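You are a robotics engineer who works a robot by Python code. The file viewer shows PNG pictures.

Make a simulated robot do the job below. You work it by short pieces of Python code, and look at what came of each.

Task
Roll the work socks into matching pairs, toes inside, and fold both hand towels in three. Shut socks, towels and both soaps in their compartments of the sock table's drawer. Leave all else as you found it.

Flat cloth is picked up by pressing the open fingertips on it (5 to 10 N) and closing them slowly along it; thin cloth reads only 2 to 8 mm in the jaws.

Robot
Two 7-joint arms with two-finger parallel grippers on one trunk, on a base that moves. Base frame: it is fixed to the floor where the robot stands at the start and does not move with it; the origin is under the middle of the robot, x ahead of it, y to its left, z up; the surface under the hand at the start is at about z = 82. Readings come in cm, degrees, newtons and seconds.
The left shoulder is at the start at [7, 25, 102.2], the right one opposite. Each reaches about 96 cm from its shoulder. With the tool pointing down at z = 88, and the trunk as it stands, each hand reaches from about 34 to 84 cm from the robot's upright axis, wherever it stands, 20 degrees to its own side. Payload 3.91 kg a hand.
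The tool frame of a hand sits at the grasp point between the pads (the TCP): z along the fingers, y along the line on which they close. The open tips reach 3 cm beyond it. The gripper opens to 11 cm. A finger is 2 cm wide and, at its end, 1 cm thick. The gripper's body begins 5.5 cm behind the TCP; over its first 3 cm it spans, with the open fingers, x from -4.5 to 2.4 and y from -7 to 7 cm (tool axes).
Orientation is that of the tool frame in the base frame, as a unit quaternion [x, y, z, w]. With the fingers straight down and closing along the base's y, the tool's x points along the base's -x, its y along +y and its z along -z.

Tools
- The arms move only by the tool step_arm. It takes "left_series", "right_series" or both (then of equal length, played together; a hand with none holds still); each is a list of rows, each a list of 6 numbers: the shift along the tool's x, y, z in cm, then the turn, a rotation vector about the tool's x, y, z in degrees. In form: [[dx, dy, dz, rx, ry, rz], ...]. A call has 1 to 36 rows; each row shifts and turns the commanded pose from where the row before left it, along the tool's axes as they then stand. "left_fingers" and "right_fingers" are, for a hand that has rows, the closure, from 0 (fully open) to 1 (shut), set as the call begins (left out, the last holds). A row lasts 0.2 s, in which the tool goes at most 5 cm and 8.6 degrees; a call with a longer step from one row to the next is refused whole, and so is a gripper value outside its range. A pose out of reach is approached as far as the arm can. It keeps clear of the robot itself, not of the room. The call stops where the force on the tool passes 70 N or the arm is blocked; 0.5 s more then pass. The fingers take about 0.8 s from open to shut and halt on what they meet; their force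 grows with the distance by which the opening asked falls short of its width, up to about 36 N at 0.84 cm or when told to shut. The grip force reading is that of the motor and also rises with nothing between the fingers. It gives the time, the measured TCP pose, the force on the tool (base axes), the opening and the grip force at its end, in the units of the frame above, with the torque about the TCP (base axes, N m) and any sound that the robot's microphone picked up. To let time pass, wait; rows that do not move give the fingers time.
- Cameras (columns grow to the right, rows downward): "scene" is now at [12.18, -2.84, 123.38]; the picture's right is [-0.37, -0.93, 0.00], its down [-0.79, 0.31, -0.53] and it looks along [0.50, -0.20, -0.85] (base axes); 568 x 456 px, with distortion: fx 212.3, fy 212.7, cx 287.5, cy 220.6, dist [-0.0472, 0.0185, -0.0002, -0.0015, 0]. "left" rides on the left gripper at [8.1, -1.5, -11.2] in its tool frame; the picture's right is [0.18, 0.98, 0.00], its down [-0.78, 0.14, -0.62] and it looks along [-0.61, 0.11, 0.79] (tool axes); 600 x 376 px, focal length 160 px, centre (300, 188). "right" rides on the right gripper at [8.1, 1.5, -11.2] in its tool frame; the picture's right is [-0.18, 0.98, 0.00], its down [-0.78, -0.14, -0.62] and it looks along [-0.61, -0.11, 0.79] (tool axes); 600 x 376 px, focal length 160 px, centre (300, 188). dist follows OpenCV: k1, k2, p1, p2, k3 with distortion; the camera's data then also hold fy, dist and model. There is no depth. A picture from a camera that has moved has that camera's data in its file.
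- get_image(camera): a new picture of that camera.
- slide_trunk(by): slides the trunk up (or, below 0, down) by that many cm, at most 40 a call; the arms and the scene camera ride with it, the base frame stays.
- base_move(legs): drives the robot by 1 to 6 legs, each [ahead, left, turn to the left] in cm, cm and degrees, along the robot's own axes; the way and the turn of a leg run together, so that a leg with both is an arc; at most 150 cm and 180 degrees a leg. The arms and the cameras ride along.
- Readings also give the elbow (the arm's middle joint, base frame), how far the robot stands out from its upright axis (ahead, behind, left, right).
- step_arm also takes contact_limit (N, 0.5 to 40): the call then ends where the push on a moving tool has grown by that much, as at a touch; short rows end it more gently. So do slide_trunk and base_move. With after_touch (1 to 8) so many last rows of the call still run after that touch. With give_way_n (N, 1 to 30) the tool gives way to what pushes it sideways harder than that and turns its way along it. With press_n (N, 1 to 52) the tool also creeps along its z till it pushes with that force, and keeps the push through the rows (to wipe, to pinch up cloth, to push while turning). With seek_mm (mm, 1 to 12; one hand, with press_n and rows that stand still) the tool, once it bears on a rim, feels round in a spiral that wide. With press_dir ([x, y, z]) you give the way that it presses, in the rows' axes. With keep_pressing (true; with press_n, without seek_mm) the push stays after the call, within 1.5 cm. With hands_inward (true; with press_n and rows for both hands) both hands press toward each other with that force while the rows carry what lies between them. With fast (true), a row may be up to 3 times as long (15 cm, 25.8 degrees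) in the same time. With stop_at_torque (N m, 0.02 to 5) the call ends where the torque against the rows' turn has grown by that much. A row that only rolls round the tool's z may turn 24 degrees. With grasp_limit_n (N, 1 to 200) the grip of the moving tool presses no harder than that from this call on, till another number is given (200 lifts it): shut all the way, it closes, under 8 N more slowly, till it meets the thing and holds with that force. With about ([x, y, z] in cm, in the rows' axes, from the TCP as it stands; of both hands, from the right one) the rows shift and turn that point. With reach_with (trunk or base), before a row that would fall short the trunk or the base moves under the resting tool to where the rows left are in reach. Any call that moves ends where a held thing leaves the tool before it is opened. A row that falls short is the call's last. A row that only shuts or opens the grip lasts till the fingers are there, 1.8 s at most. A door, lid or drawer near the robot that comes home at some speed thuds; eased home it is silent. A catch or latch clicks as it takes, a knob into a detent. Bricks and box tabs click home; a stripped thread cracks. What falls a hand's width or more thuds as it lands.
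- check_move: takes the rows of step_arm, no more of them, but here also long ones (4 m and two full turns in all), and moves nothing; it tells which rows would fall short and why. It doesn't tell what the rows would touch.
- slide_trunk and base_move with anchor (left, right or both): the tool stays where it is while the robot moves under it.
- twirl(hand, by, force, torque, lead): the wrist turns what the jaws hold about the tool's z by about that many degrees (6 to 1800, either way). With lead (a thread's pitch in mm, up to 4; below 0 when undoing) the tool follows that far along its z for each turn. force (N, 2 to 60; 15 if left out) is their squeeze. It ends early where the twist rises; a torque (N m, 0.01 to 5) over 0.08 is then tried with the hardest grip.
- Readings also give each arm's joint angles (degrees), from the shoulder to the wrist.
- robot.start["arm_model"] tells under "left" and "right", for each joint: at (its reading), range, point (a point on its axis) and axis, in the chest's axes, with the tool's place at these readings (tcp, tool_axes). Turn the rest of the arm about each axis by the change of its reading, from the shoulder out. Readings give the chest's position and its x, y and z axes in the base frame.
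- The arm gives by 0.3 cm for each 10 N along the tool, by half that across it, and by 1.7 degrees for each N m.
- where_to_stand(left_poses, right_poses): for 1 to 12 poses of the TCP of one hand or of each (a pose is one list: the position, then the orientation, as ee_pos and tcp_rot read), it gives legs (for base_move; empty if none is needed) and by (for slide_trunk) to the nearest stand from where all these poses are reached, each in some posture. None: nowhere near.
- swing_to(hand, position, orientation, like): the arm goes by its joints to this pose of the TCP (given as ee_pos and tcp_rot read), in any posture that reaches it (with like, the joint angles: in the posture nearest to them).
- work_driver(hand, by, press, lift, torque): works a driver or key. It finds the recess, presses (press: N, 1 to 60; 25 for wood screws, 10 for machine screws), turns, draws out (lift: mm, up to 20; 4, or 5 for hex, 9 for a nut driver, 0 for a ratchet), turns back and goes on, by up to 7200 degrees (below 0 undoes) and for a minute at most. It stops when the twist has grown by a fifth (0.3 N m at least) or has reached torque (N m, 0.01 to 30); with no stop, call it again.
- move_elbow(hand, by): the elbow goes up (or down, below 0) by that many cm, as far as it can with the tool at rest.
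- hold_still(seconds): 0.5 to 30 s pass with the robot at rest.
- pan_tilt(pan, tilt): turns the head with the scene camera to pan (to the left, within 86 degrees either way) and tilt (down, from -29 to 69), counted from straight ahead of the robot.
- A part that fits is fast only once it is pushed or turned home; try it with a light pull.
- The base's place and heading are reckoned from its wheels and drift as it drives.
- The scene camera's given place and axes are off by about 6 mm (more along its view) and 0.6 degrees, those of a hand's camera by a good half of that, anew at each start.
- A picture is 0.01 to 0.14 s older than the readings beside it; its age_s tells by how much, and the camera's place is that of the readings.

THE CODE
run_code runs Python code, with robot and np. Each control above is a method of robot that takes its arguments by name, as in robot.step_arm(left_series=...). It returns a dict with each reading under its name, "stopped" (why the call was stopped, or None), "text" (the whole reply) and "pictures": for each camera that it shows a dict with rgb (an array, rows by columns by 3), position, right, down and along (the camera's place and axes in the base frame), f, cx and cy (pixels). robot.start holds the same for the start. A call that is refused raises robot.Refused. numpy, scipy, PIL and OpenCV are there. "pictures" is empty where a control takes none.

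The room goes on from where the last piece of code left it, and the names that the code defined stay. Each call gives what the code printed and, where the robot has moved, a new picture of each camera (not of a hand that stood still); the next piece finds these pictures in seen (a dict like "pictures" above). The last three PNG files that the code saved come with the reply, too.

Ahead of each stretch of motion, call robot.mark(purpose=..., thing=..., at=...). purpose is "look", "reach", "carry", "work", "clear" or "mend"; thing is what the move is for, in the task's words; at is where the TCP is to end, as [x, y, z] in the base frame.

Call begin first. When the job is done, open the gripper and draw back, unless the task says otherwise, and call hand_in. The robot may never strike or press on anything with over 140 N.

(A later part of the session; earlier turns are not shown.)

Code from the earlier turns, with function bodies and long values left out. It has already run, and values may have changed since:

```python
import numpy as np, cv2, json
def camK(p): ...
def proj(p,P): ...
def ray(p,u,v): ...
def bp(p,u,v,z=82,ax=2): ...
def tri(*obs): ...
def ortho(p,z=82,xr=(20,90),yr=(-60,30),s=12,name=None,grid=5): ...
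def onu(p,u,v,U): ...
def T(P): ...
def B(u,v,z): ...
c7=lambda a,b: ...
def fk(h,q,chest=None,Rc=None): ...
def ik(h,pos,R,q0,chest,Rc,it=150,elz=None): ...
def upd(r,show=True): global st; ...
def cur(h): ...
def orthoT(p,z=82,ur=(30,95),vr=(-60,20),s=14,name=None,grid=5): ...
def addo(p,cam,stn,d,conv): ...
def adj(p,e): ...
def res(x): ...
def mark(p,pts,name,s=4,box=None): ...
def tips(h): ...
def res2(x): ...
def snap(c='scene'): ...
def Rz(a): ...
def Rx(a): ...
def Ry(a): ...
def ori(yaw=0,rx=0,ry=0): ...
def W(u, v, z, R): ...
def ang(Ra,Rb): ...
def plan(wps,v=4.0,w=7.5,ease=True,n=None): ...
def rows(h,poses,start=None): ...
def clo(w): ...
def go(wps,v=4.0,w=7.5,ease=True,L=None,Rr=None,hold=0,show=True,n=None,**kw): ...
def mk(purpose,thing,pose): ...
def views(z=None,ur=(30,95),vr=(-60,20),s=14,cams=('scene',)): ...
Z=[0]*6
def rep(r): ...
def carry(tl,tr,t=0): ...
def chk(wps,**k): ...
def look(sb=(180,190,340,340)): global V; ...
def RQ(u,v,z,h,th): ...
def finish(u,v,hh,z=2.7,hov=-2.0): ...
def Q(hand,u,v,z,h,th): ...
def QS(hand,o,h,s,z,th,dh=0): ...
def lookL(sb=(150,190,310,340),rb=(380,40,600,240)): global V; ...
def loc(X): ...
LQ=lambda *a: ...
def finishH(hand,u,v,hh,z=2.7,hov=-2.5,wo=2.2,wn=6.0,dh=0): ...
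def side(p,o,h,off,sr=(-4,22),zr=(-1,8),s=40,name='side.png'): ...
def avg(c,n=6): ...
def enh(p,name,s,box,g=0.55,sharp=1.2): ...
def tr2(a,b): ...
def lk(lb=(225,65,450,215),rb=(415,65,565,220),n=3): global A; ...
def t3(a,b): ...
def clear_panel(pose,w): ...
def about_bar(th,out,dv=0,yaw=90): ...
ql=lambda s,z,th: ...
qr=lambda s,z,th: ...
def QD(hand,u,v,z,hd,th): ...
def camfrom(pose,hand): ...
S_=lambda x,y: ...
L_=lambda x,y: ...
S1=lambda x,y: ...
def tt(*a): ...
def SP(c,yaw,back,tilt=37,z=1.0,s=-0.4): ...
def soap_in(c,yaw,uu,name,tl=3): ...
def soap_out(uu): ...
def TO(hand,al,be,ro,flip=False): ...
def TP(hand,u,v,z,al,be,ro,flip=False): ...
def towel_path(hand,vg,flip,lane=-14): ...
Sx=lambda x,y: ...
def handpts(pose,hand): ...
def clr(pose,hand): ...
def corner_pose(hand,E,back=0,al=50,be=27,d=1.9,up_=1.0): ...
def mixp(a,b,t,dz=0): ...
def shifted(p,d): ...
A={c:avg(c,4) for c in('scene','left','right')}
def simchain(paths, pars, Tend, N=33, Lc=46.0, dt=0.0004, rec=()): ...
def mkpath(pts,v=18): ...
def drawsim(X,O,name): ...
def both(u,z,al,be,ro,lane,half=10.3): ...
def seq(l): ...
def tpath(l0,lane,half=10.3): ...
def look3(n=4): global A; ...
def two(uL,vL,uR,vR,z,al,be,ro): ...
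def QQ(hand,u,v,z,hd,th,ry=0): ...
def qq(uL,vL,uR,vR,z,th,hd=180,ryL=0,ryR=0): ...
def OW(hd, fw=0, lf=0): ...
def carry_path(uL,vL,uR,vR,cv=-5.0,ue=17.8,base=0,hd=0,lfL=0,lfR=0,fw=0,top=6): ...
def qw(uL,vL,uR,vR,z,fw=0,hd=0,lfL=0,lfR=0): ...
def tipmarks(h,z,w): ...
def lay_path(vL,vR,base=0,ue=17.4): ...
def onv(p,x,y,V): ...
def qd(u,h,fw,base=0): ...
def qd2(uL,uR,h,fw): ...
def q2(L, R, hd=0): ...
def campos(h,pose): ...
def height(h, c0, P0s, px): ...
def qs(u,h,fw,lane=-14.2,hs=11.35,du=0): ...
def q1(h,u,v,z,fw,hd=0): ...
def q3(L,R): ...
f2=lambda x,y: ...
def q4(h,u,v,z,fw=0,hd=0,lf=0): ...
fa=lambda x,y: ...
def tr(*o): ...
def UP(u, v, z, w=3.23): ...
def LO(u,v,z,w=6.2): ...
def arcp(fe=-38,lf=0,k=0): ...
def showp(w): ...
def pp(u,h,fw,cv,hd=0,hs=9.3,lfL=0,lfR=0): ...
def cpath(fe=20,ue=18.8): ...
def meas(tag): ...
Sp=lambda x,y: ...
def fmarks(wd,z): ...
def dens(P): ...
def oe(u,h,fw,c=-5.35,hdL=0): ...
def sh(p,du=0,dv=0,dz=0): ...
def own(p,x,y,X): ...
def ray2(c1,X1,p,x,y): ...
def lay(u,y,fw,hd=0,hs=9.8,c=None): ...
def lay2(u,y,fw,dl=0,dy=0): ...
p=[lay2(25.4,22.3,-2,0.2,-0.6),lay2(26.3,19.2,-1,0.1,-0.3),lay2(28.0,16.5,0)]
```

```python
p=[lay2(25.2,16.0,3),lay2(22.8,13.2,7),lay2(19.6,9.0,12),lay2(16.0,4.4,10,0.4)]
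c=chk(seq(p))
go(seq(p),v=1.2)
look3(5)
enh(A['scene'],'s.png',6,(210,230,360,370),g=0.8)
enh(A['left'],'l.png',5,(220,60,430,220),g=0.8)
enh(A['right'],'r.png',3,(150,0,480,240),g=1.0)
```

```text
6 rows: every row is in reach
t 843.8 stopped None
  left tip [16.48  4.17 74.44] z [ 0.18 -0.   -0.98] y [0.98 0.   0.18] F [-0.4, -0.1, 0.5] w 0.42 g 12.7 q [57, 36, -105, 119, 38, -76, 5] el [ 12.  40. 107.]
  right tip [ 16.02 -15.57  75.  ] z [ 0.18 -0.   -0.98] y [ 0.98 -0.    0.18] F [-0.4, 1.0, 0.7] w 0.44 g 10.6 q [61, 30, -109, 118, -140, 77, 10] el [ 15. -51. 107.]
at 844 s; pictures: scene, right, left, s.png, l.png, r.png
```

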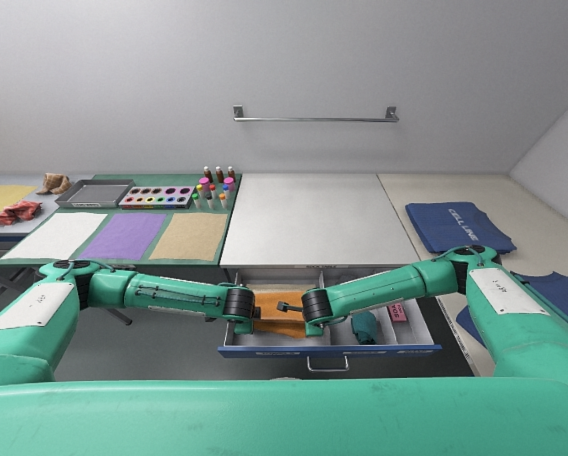

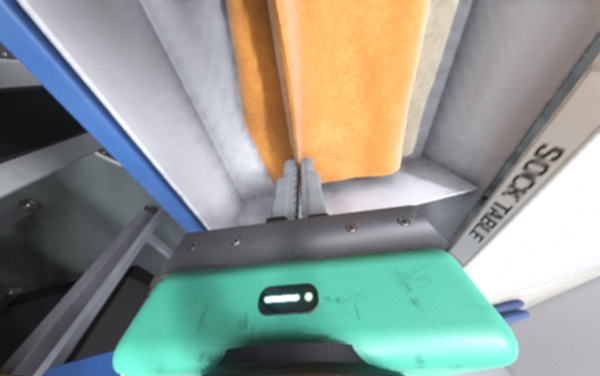

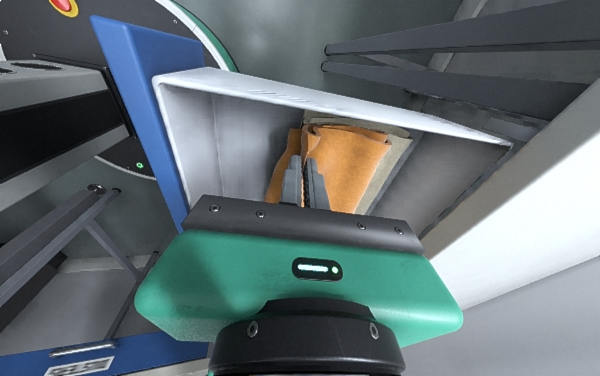

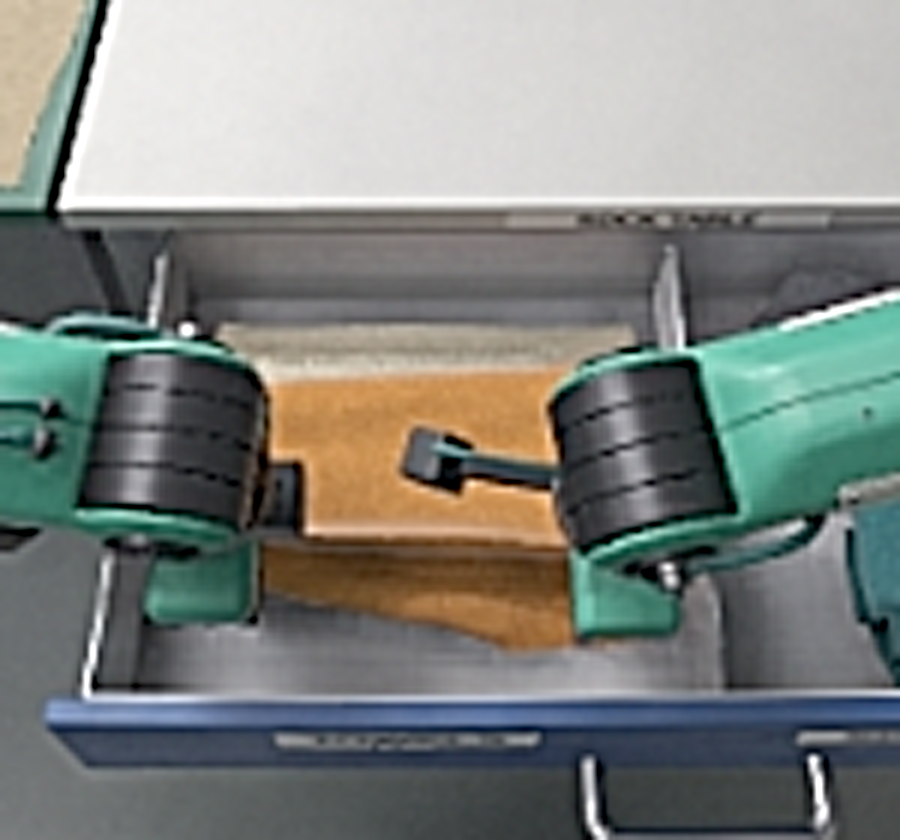

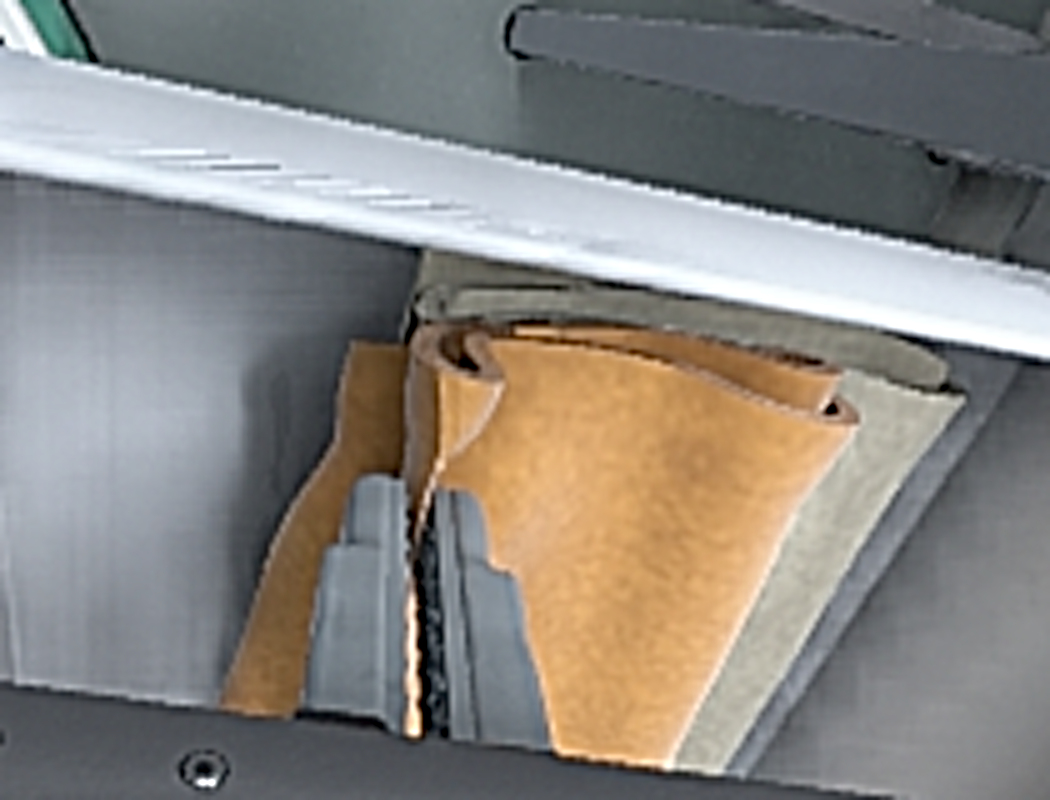

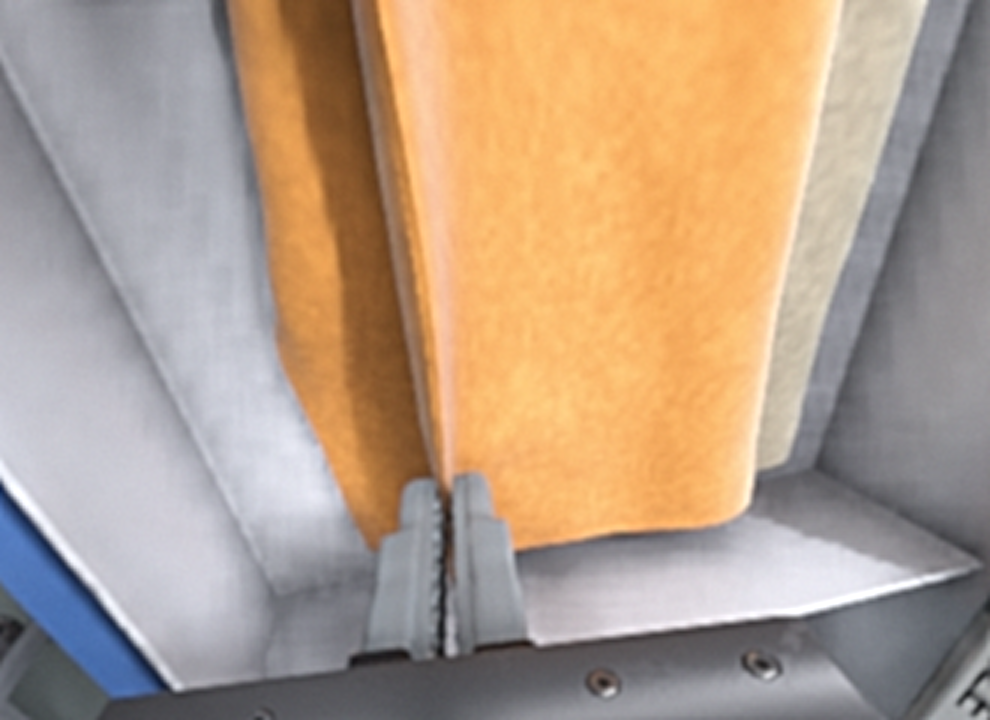

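```python
for x,y in [(275,380),(400,376),(555,367)]:
    print('S crease',[T(bp(A['scene'],210+x/6-.5,230+y/6-.5,z)).round(1).tolist() for z in (72,73)])
for x,y in [(858,420),(790,520),(665,765)]: print('L crease',[T(bp(A['left'],220+x/5-.5,60+y/5-.5,z)).round(1).tolist() for z in (72,73)])
for x,y in [(840,0),(790,240),(750,505)]: print('R crease',[T(bp(A['right'],150+x/3-.5,y/3-.5,z)).round(1).tolist() for z in (72,73)])
for x,y in [(352,343),(335,450),(280,530),(222,705)]: print('L edge',[T(bp(A['left'],220+x/5-.5,60+y/5-.5,z)).round(1).tolist() for z in (70.3,71.5)])
for x,y in [(228,0),(262,200),(280,360),(375,550)]: print('R edge',[T(bp(A['right'],150+x/3-.5,y/3-.5,z)).round(1).tolist() for z in (70.3,71.5)])
```

```text
S crease [[27.3, 3.7, 72.0], [26.9, 3.5, 73.0]]
S crease [[27.5, -4.3, 72.0], [27.0, -4.3, 73.0]]
S crease [[28.0, -14.2, 72.0], [27.5, -14.1, 73.0]]
L crease [[27.9, 6.6, 72.0], [26.9, 6.9, 73.0]]
L crease [[27.5, 3.7, 72.0], [26.6, 4.3, 73.0]]
L crease [[27.9, -5.8, 72.0], [26.9, -4.7, 73.0]]
R crease [[28.6, -5.6, 72.0], [27.8, -5.7, 73.0]]
R crease [[28.6, -10.8, 72.0], [27.8, -10.6, 73.0]]
R crease [[29.4, -21.0, 72.0], [28.5, -20.2, 73.0]]
L edge [[15.6, 6.3, 70.3], [15.4, 6.7, 71.5]]
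L edge [[15.5, 3.7, 70.3], [15.3, 4.3, 71.5]]
L edge [[14.4, 1.4, 70.3], [14.3, 2.1, 71.5]]
L edge [[13.2, -4.8, 70.3], [13.2, -3.7, 71.5]]
R edge [[13.5, -3.0, 70.3], [13.6, -3.3, 71.5]]
R edge [[12.7, -6.8, 70.3], [12.8, -6.9, 71.5]]
R edge [[11.5, -11.0, 70.3], [11.8, -10.8, 71.5]]
R edge [[12.5, -19.5, 70.3], [12.7, -18.7, 71.5]]
at 844 s; pictures: none, as the robot has not moved
```

```python
e1=lay2(14.3,3.3,6,0.8,0.1); e2=lay2(13.0,3.1,0,0.6,0.2); e3=lay2(11.9,3.3,-6,0.3,0.1); e4=lay2(12.8,8,-6); e5=lay2(14,14,-2)
c=chk(seq([e1,e2,e3,e4,e5]))
for w in (e1,e2,e3):
    X=handpts(w['right'],'right'); m=(X[:,0]<7.8); print(X[m][:,2].min() if m.any() else None)
go(seq([e1]),v=1.0,show=False)
mk('clear','orange hand towel',e5['right'])
r=upd(robot.step_arm(left_series=[Z]*2,right_series=[Z]*2,left_fingers=clo(3.0),right_fingers=clo(3.0)),False)
go(seq([e2,e3,e4,e5]),v=1.6)
look3(5)
enh(A['scene'],'s.png',6,(210,230,360,370),g=0.8)
enh(A['left'],'l.png',5,(220,50,430,220),g=0.8)
enh(A['right'],'r.png',3,(150,0,480,240),g=1.0)
```

```text
6 rows: every row is in reach
81.50901978979616
82.14999999999999
83.09785243146449
t 847.9 stopped None
  left tip [13.95  4.17 84.05] z [-0.04 -0.   -1.  ] y [ 1.    0.   -0.04] F [-0.3, 0.6, 0.0] w 3.02 g 0.1 q [66, 38, -99, 127, 62, -83, 2] el [ 14.  41. 112.]
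  right tip [ 13.96 -15.57  84.61] z [-0.03  0.   -1.  ] y [ 1.    0.01 -0.03] F [-0.3, 0.2, 0.7] w 3.02 g 0.0 q [69, 32, -102, 125, -116, 82, 6] el [ 17. -52. 113.]
at 848 s; pictures: scene, right, left, s.png, l.png, r.png
```

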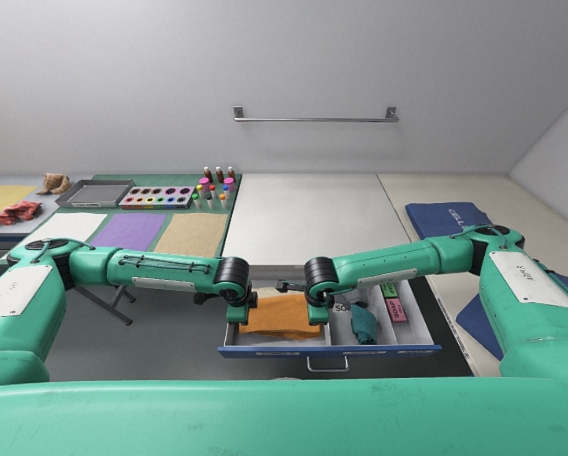

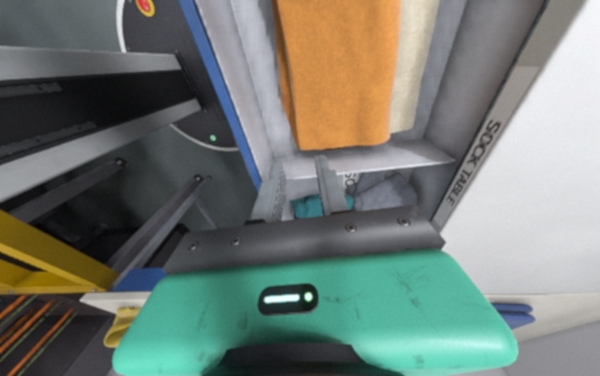

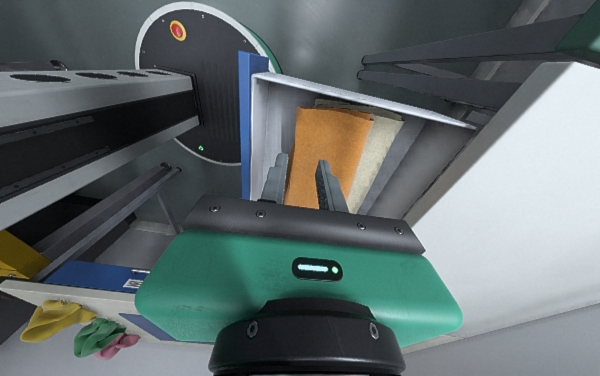

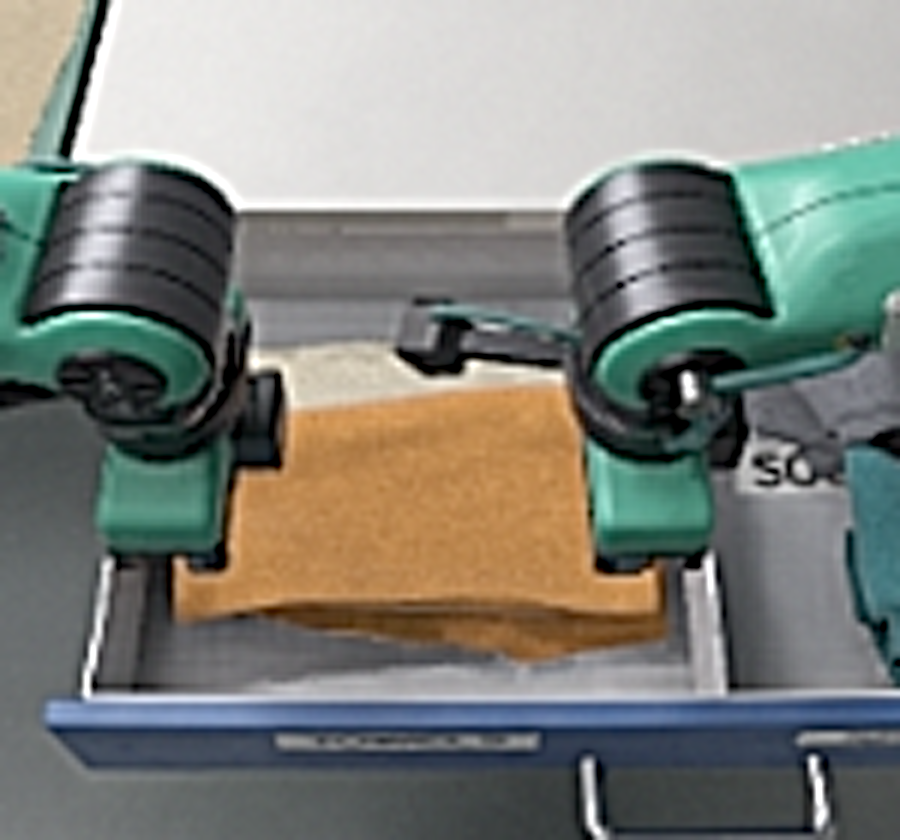

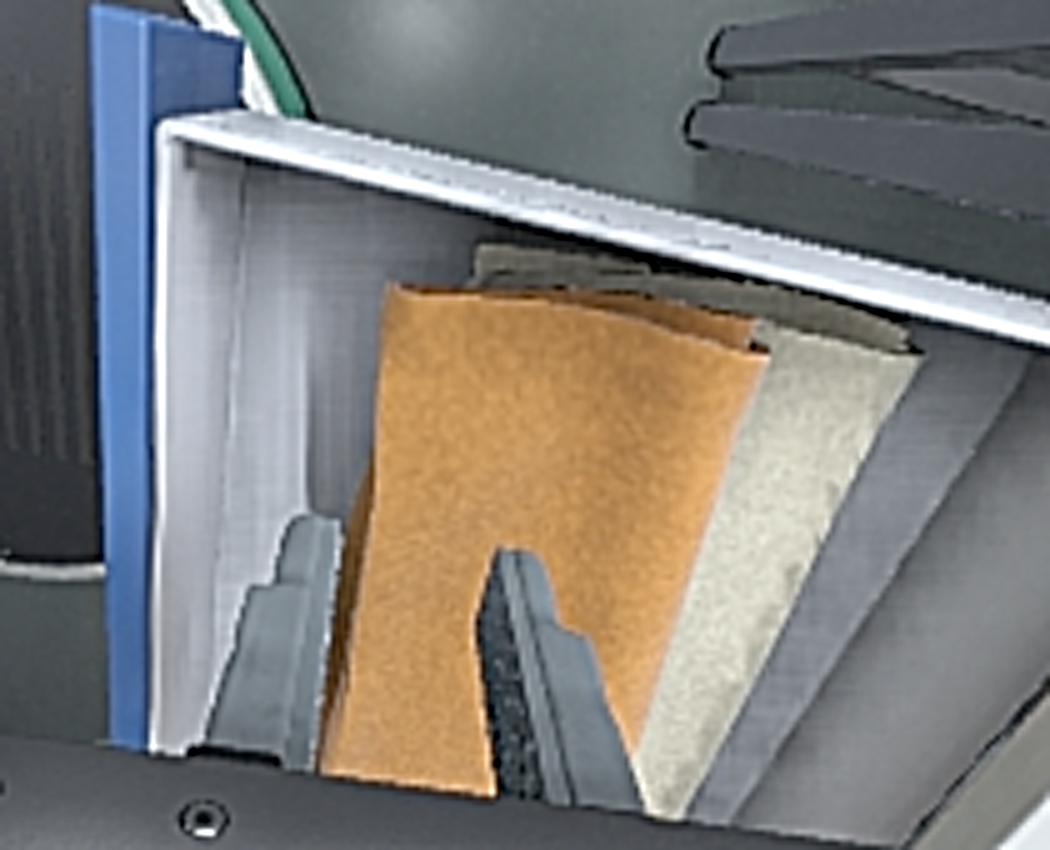

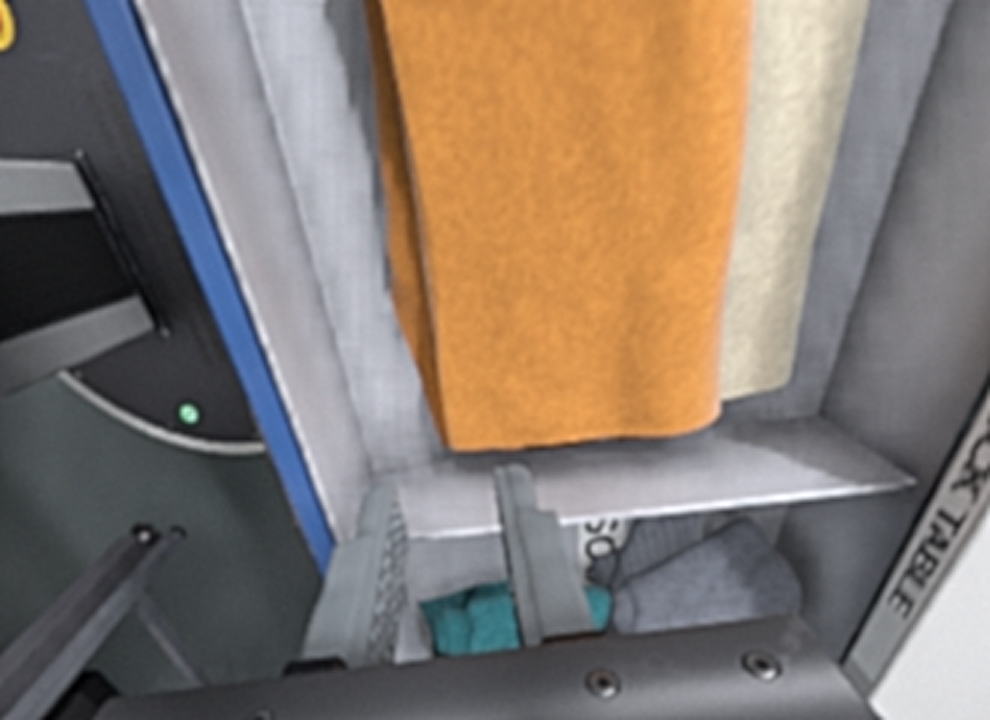

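```python
orthoT(A['left'],72.2,(4,36),(-24,14),24,'l.png')
orthoT(A['right'],72.2,(4,36),(-24,14),24,'r.png')
enh(A['scene'],'s.png',8,(315,255,445,385),g=0.8)
```

```text
at 848 s; pictures: l.png, r.png, s.png
```

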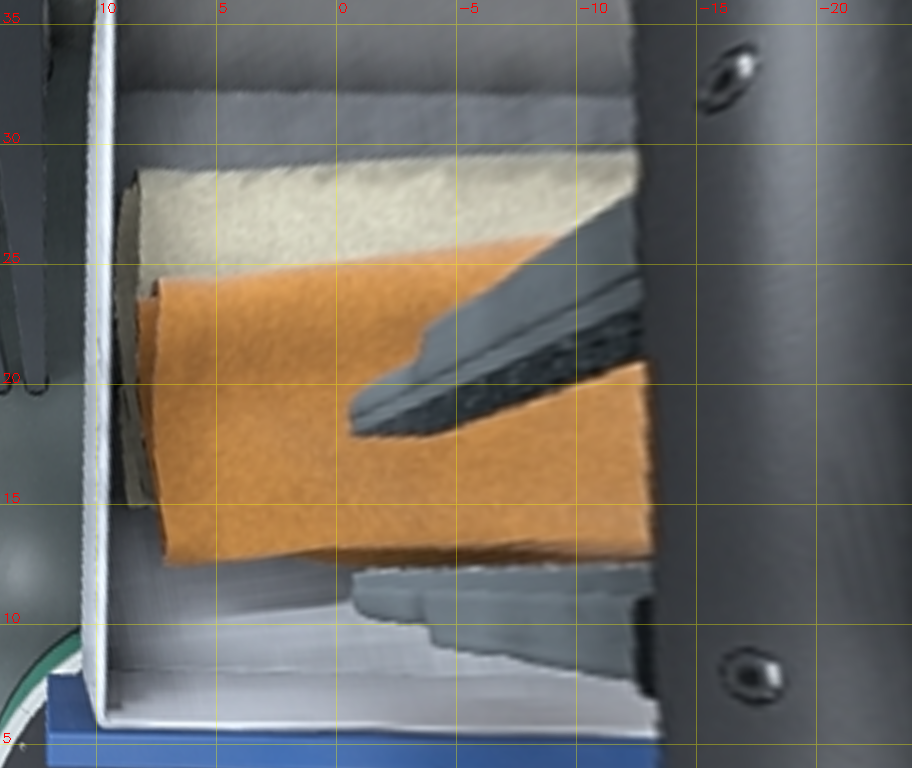

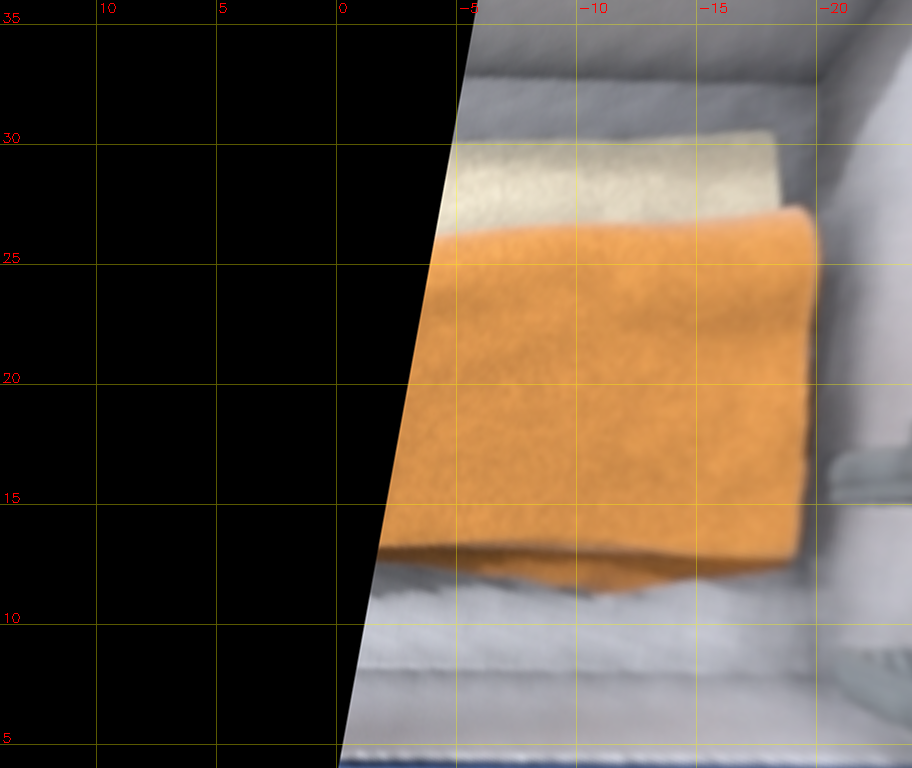

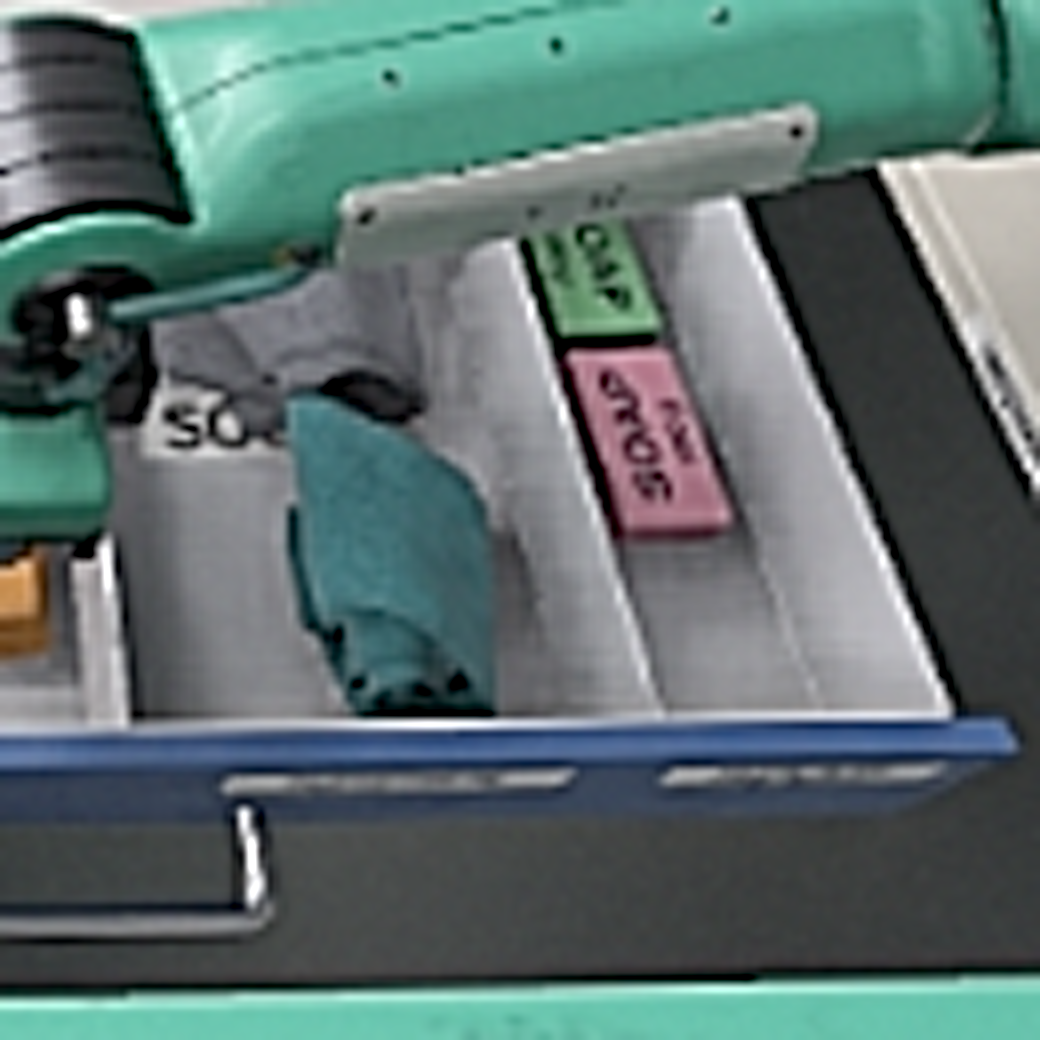

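```python
Rp_=OW(0,50)
r1=W(8.5,-17,84.0,OW(0,18)); r2=W(3.0,-18.3,81,OW(0,38)); r3=W(2.6,-18.5,76.3,Rp_); r4=W(34.5,-18.5,76.0,Rp_)
l1=W(15,7,89,OW(0,3)); l2=W(17,13,97,OW(0,8)); l3=W(19,17,103,OW(0,12))
c=chk({'left':[l1,l2,l3,l3],'right':[r1,r2,r3,r4]})
X,e=tri((A['scene'],315+258/8,255+920/8),(A['left'],250,200)) if False else (None,None)
for x,y in [(225,780),(10,750),(1015,745),(500,815)]:
    print([T(bp(A['scene'],315+x/8-.5,255+y/8-.5,z)).round(1).tolist() for z in (68,76,79.5)])
```

```text
19 rows: right hand would fall short: row 6, 8, 9 (row 6: the arm would meet the robot's body; short by 2.1 cm and 5.0 degrees; another posture of the arm reaches the last pose; with reach_with the robot looks for a place from which the rows are in reach)
[[7.8, -26.9, 68.0], [6.1, -25.0, 76.0], [5.4, -24.2, 79.5]]
[[9.1, -18.0, 68.0], [7.3, -17.0, 76.0], [6.5, -16.5, 79.5]]
[[8.2, -61.4, 68.0], [6.5, -56.1, 76.0], [5.7, -53.7, 79.5]]
[[6.2, -38.2, 68.0], [4.7, -35.2, 76.0], [4.0, -33.9, 79.5]]
at 848 s; pictures: scene
```

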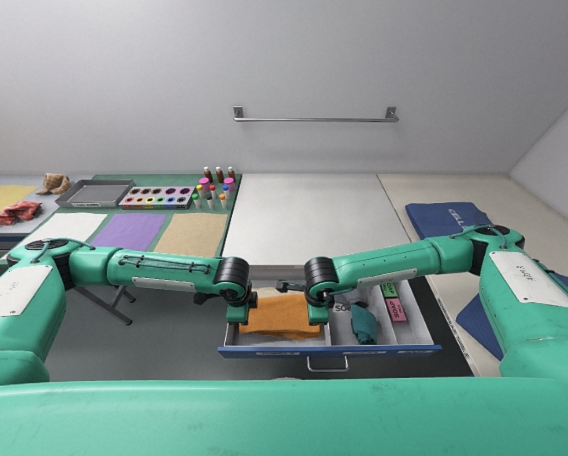

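```python
r1=W(9,-17.5,84.0,OW(0,6)); r2=W(3.6,-19.5,82,OW(0,18)); r3=W(3.3,-20,76.3,OW(0,24)); r3b=W(12,-20,76.2,OW(0,33)); r4=W(28,-20,76.0,OW(0,50)); r5=W(34.5,-20,76.0,OW(0,50))
c=chk({'left':[l1,l2,l3,l3,l3,l3],'right':[r1,r2,r3,r3b,r4,r5]})
```

```text
17 rows: right hand would fall short: row 10, 11, 12, 13, 14 (row 10: joint 3, 5 at its end (1 is at the shoulder); short by 3.0 cm and 3.0 degrees; another posture of the arm reaches the last pose; with reach_with the robot looks for a place from which the rows are in reach)
at 848 s; pictures: scene
```

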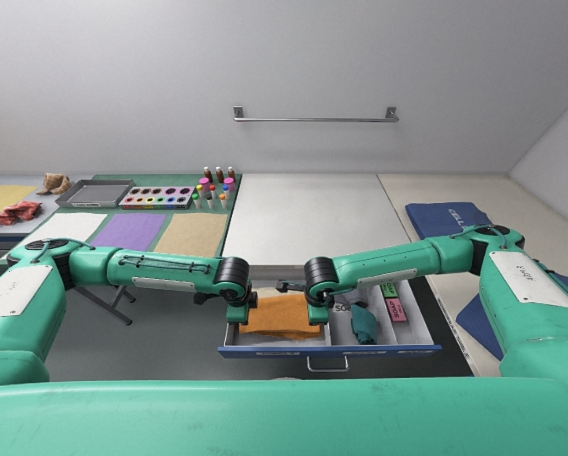

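```python
for lf,f0,f1 in ((15,22,45),(25,22,45),(20,20,42)):
    r1=W(9,-17.5,84.0,OW(0,6,lf*0.4)); r2=W(3.6,-19.5,82,OW(0,f0-5,lf*0.8)); r3=W(3.3,-20,76.5,OW(0,f0,lf)); r3b=W(14,-20,76.3,OW(0,f0+8,lf)); r4=W(28,-20,76.0,OW(0,f1,lf)); r5=W(34.5,-20,76.0,OW(0,f1,lf))
    print(lf,f0,f1); c=chk({'left':[l1,l2,l3,l3,l3,l3],'right':[r1,r2,r3,r3b,r4,r5]})
```

```text
15 22 45
17 rows: right hand would fall short: row 5, 6, 7, 8, 12, 13, 14 (row 5: joint 4 at its end (1 is at the shoulder); short by 0.8 cm and 2.0 degrees; another posture of the arm reaches the last pose; with reach_with the robot looks for a place from which the rows are in reach)
25 22 45
16 rows: right hand would fall short: row 5, 6, 7, 8 (row 5: joint 4 at its end (1 is at the shoulder); short by 1.3 cm and 3.0 degrees; another posture of the arm reaches the last pose; with reach_with the robot looks for a place from which the rows are in reach)
20 20 42
17 rows: right hand would fall short: row 5, 6, 7, 8 (row 5: joint 4 at its end (1 is at the shoulder); short by 0.7 cm and 1.0 degrees; another posture of the arm reaches the last pose; with reach_with the robot looks for a place from which the rows are in reach)
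at 848 s; pictures: scene
```

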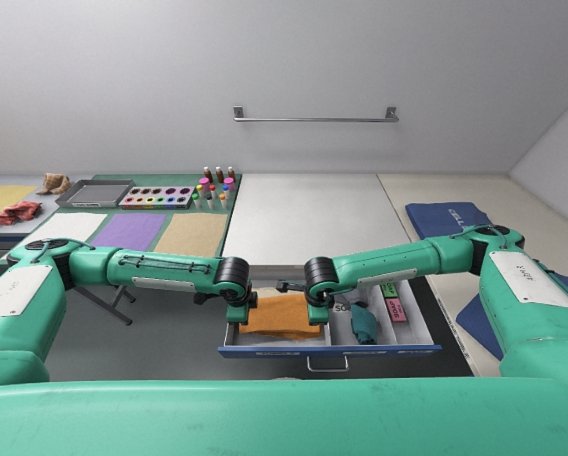

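```python
r1=W(9,-16.5,84.0,OW(0,6,1)); r2=W(3.8,-17,82.3,OW(0,15,3)); r3=W(3.3,-17,76.5,OW(0,21,7)); r3b=W(14,-17,76.3,OW(0,27,16)); r4=W(28,-17,76.0,OW(0,45,23)); r5=W(34.5,-17,76.0,OW(0,45,23))
c=chk({'left':[l1,l2,l3,l3,l3,l3],'right':[r1,r2,r3,r3b,r4,r5]})
def fingerpts(pose):
    p,R=pose; P=[]
    for z,hy in((3,1.0),(0.8,1.1),(0.7,1.8),(-2,2.2),(-5.5,2.6)):
        for sy in(-1,1):
            for sx in(-1,1): P.append(T(p+R@np.array([sx*1.0,sy*hy,z])))
    return np.array(P)
for w in (r2,r3,W(32.7,-17,76,OW(0,45,23))):
    X=fingerpts(w); print('max u',X[:,0].max().round(1),'max u above 79',X[X[:,2]>79][:,0].max().round(1),'min z',X[:,2].min().round(1), 'body min z',handpts(w,'right')[:,2].min().round(1))
```

```text
17 rows: right hand would fall short: row 8, 9, 10, 11, 12, 13, 14 (row 8: joint 3, 5 at its end (1 is at the shoulder); short by 0.7 cm and 3.0 degrees; another posture of the arm reaches the last pose; with reach_with the robot looks for a place from which the rows are in reach)
max u 5.0 max u above 79 5.0 min z 82.0 body min z 88.4
max u 4.3 max u above 79 4.2 min z 76.0 body min z 81.4
max u 33.7 max u above 79 32.2 min z 75.0 body min z 75.4
at 848 s; pictures: scene
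```

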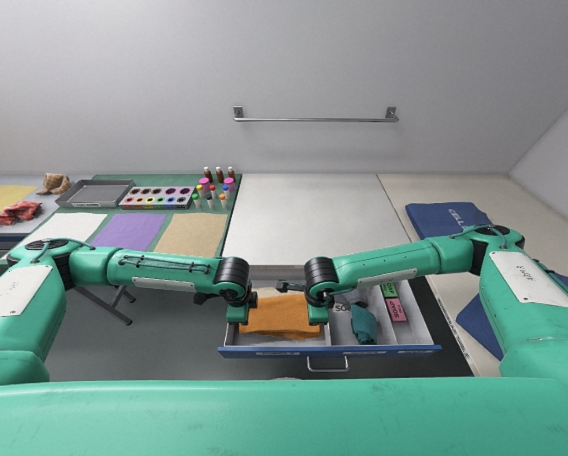

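```python
ra=[W(16,-21,89,OW(0,2,2)),W(18,-28,97,OW(0,5,4)),W(20,-33,103,OW(0,8,6))]
for vv,lf in ((-12,-12),(-6,-6),(-12,0)):
    a1=W(9,(4+vv)/2,84.5,OW(0,6,lf*0.3)); a2=W(3.8,vv+1,82.3,OW(0,15,lf*0.6)); a3=W(3.3,vv,76.2,OW(0,21,lf*0.7)); a3b=W(14,vv,76.0,OW(0,30,lf)); a4=W(28,vv,75.7,OW(0,46,lf)); a5=W(34.5,vv,75.7,OW(0,46,lf))
    print(vv,lf); c=chk({'left':[a1,a2,a3,a3b,a4,a5],'right':ra+[ra[-1]]*3})
```

```text
-12 -12
18 rows: every row is in reach
-6 -6
17 rows: every row is in reach
-12 0
18 rows: every row is in reach
at 848 s; pictures: scene
```

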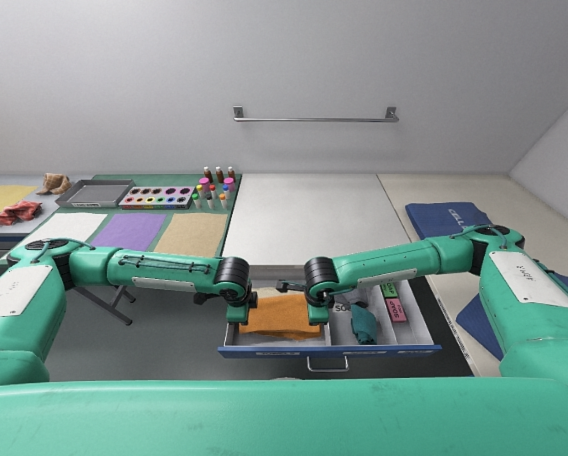

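```python
vv,lf=-11.5,-5
a1=W(9,-3.5,84.5,OW(0,6,-1.5)); a2=W(3.8,vv+1,82.3,OW(0,15,-3)); a3=W(3.3,vv,76.2,OW(0,21,-3.5)); a3b=W(14,vv,76.0,OW(0,30,lf)); a4=W(27,vv,75.7,OW(0,46,lf)); a5=W(34.5,vv,75.7,OW(0,46,lf))
ra=[W(15,-25,90,OW(0,2,2)),W(16,-36,98,OW(0,5,4)),W(17,-42,102,OW(0,8,6))]
c=chk({'left':[a1,a2,a3,a3b,a4,a5],'right':ra+[ra[-1]]*3})
if 'every row' in c['text']:
    mk('reach',"sock table's drawer",a3)
    go({'left':[a1,a2,a3],'right':ra},v=3.5,L=0.3,Rr=8)
    look3(5)
    enh(A['scene'],'s.png',5,(210,250,450,385),g=0.8)
    enh(A['right'],'r.png',2,(0,0,600,376),g=0.9)
```

```text
19 rows: every row is in reach
t 851.1 stopped None
  left tip [  3.35 -11.48  76.17] z [ 0.36 -0.06 -0.93] y [ 0.93 -0.    0.36] F [-0.1, 0.6, -0.4] w 0.3 g 0.1 q [52, 7, -117, 121, 22, -97, 34] el [ 15.  21. 100.]
  right tip [ 16.91 -41.98 101.92] z [ 0.14  0.1  -0.99] y [ 0.99 -0.    0.14] F [-0.6, 0.2, 0.7] w 7.98 g 0.0 q [86, 85, -89, 138, -95, 79, -38] el [-11. -72. 125.]
at 851 s; pictures: scene, right, left, s.png, r.png
```

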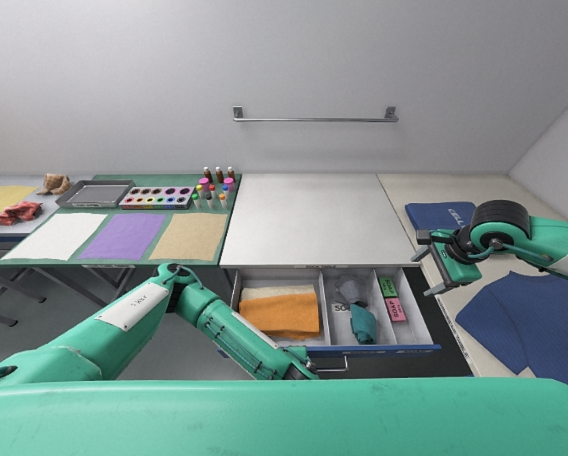

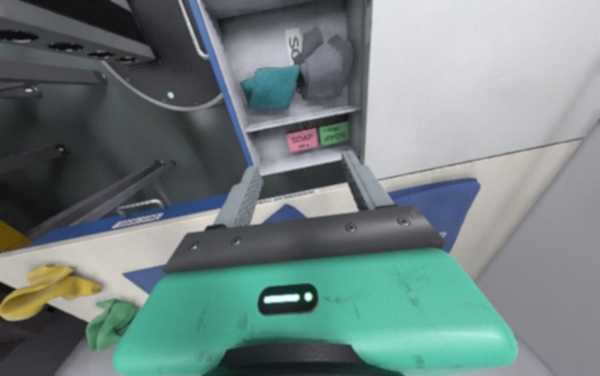

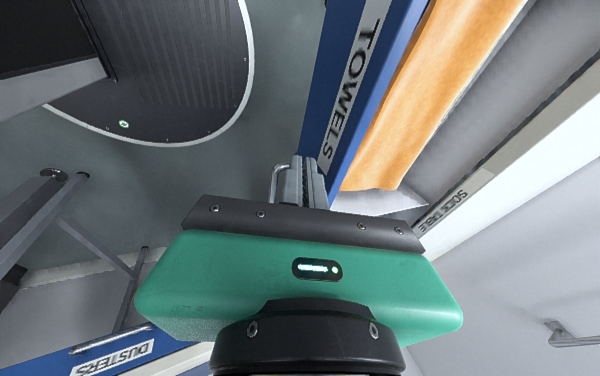

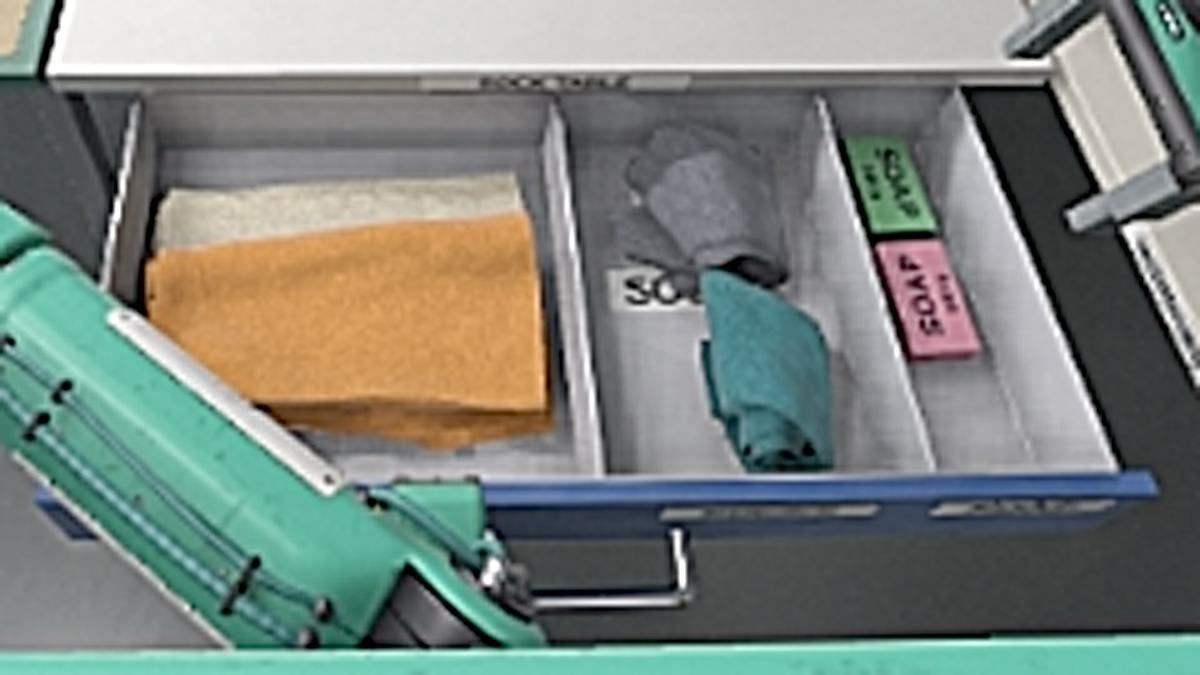

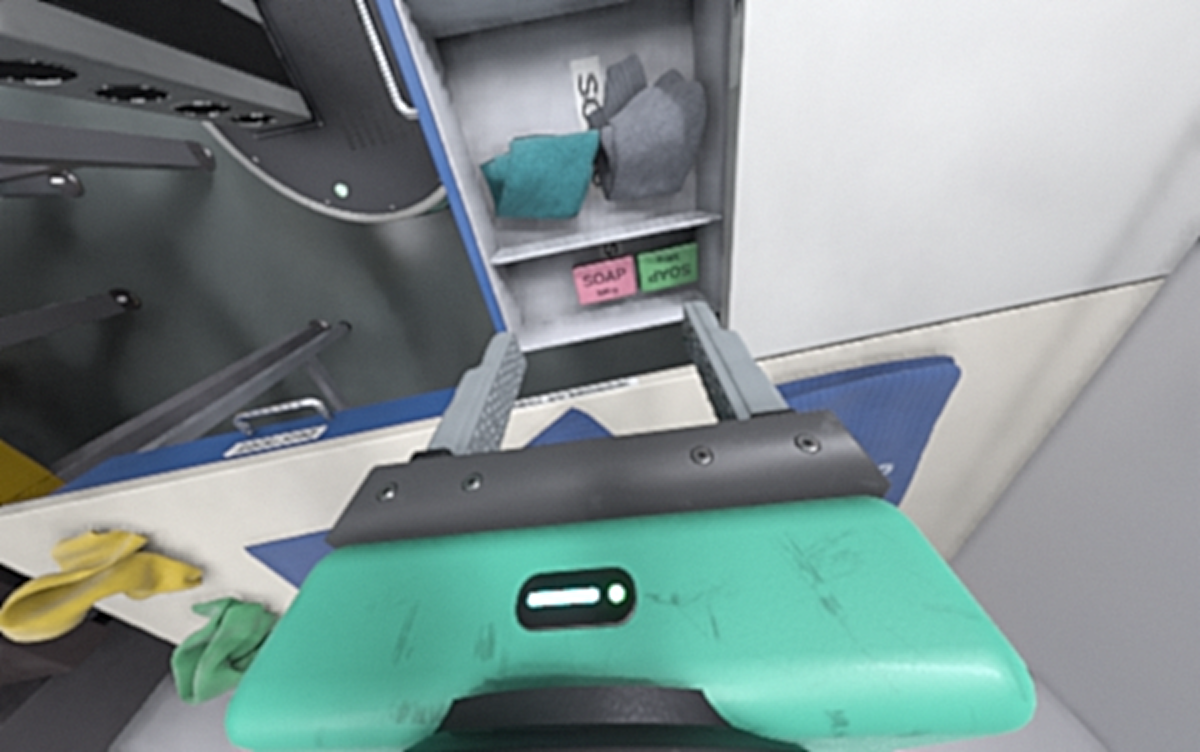

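```python
mk('work',"sock table's drawer",W(32.8,vv,75.7,OW(0,46,lf)))
r=go({'left':[a3b,a4,a5]},v=1.5,w=4,contact_limit=12)
print(r['text'][:700])
look3(4)
enh(A['scene'],'s.png',5,(210,210,450,345),g=0.8)
enh(A['left'],'l.png',3,(150,0,500,250),g=0.8)
```

```text
t 863.5 stopped stopped in row 23 (left hand): the force on the tool changed by as much as was asked; the commanded pose now lies on the row's line, as far along as the tool got
  left tip [ 32.66 -11.61  75.8 ] z [ 0.71 -0.1  -0.69] y [0.7  0.   0.72] F [-3.0, -0.4, -2.1] w 0.25 g 0.0 q [65, 11, -117, 97, 10, -74, 25] el [ 20.  24. 108.]
  right tip [ 16.88 -41.96 101.93] z [ 0.14  0.1  -0.99] y [ 0.99 -0.    0.14] F [-0.7, 0.0, 0.9] w 7.98 g 0.0 q [86, 86, -89, 138, -95, 79, -38] el [-11. -72. 125.]
   ['heard: thud']
t: 863.5
left_ee_pos: [31.41, -8.57, 77.88]
left_tcp_rot: [0.635, 0.667, 0.257, 0.295]
left_ft_force: [-3.0, -0.4, -2.1]
left_torque: [-0.16, -0.03, -0.11]
left_width: 0.25
left_gripper_force: 0.0
left_joint angles: [65.3, 11.0, -116.6, 96.6, 10.4, -73.5, 24.9]
left_elbow: [17.91, 25.21, 108.0]
right_ee_pos: [20.17, -40.64, 104.89]
right_tcp_rot: [0.671, 0.737, 0.085, 0.008]
right_ft_force: [-0.7, 0.0, 0.9]
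right_torque: [-0.02, -0.08, 0.0]
right_width: 7.98
right_gripper_force: 0.0
right_joint angles: [85.9, 85.5, -88.9, 137.7, -95.2, 78.7, -38.0]
right_elbow: [-4.3, -72.68, 124.99]
left joints allow a turn about the tool's z of: [230.0, -220.0]
trunk travel left (down, up): [-68.9, 25.1]
r
at 864 s; pictures: scene, left, s.png, l.png
```

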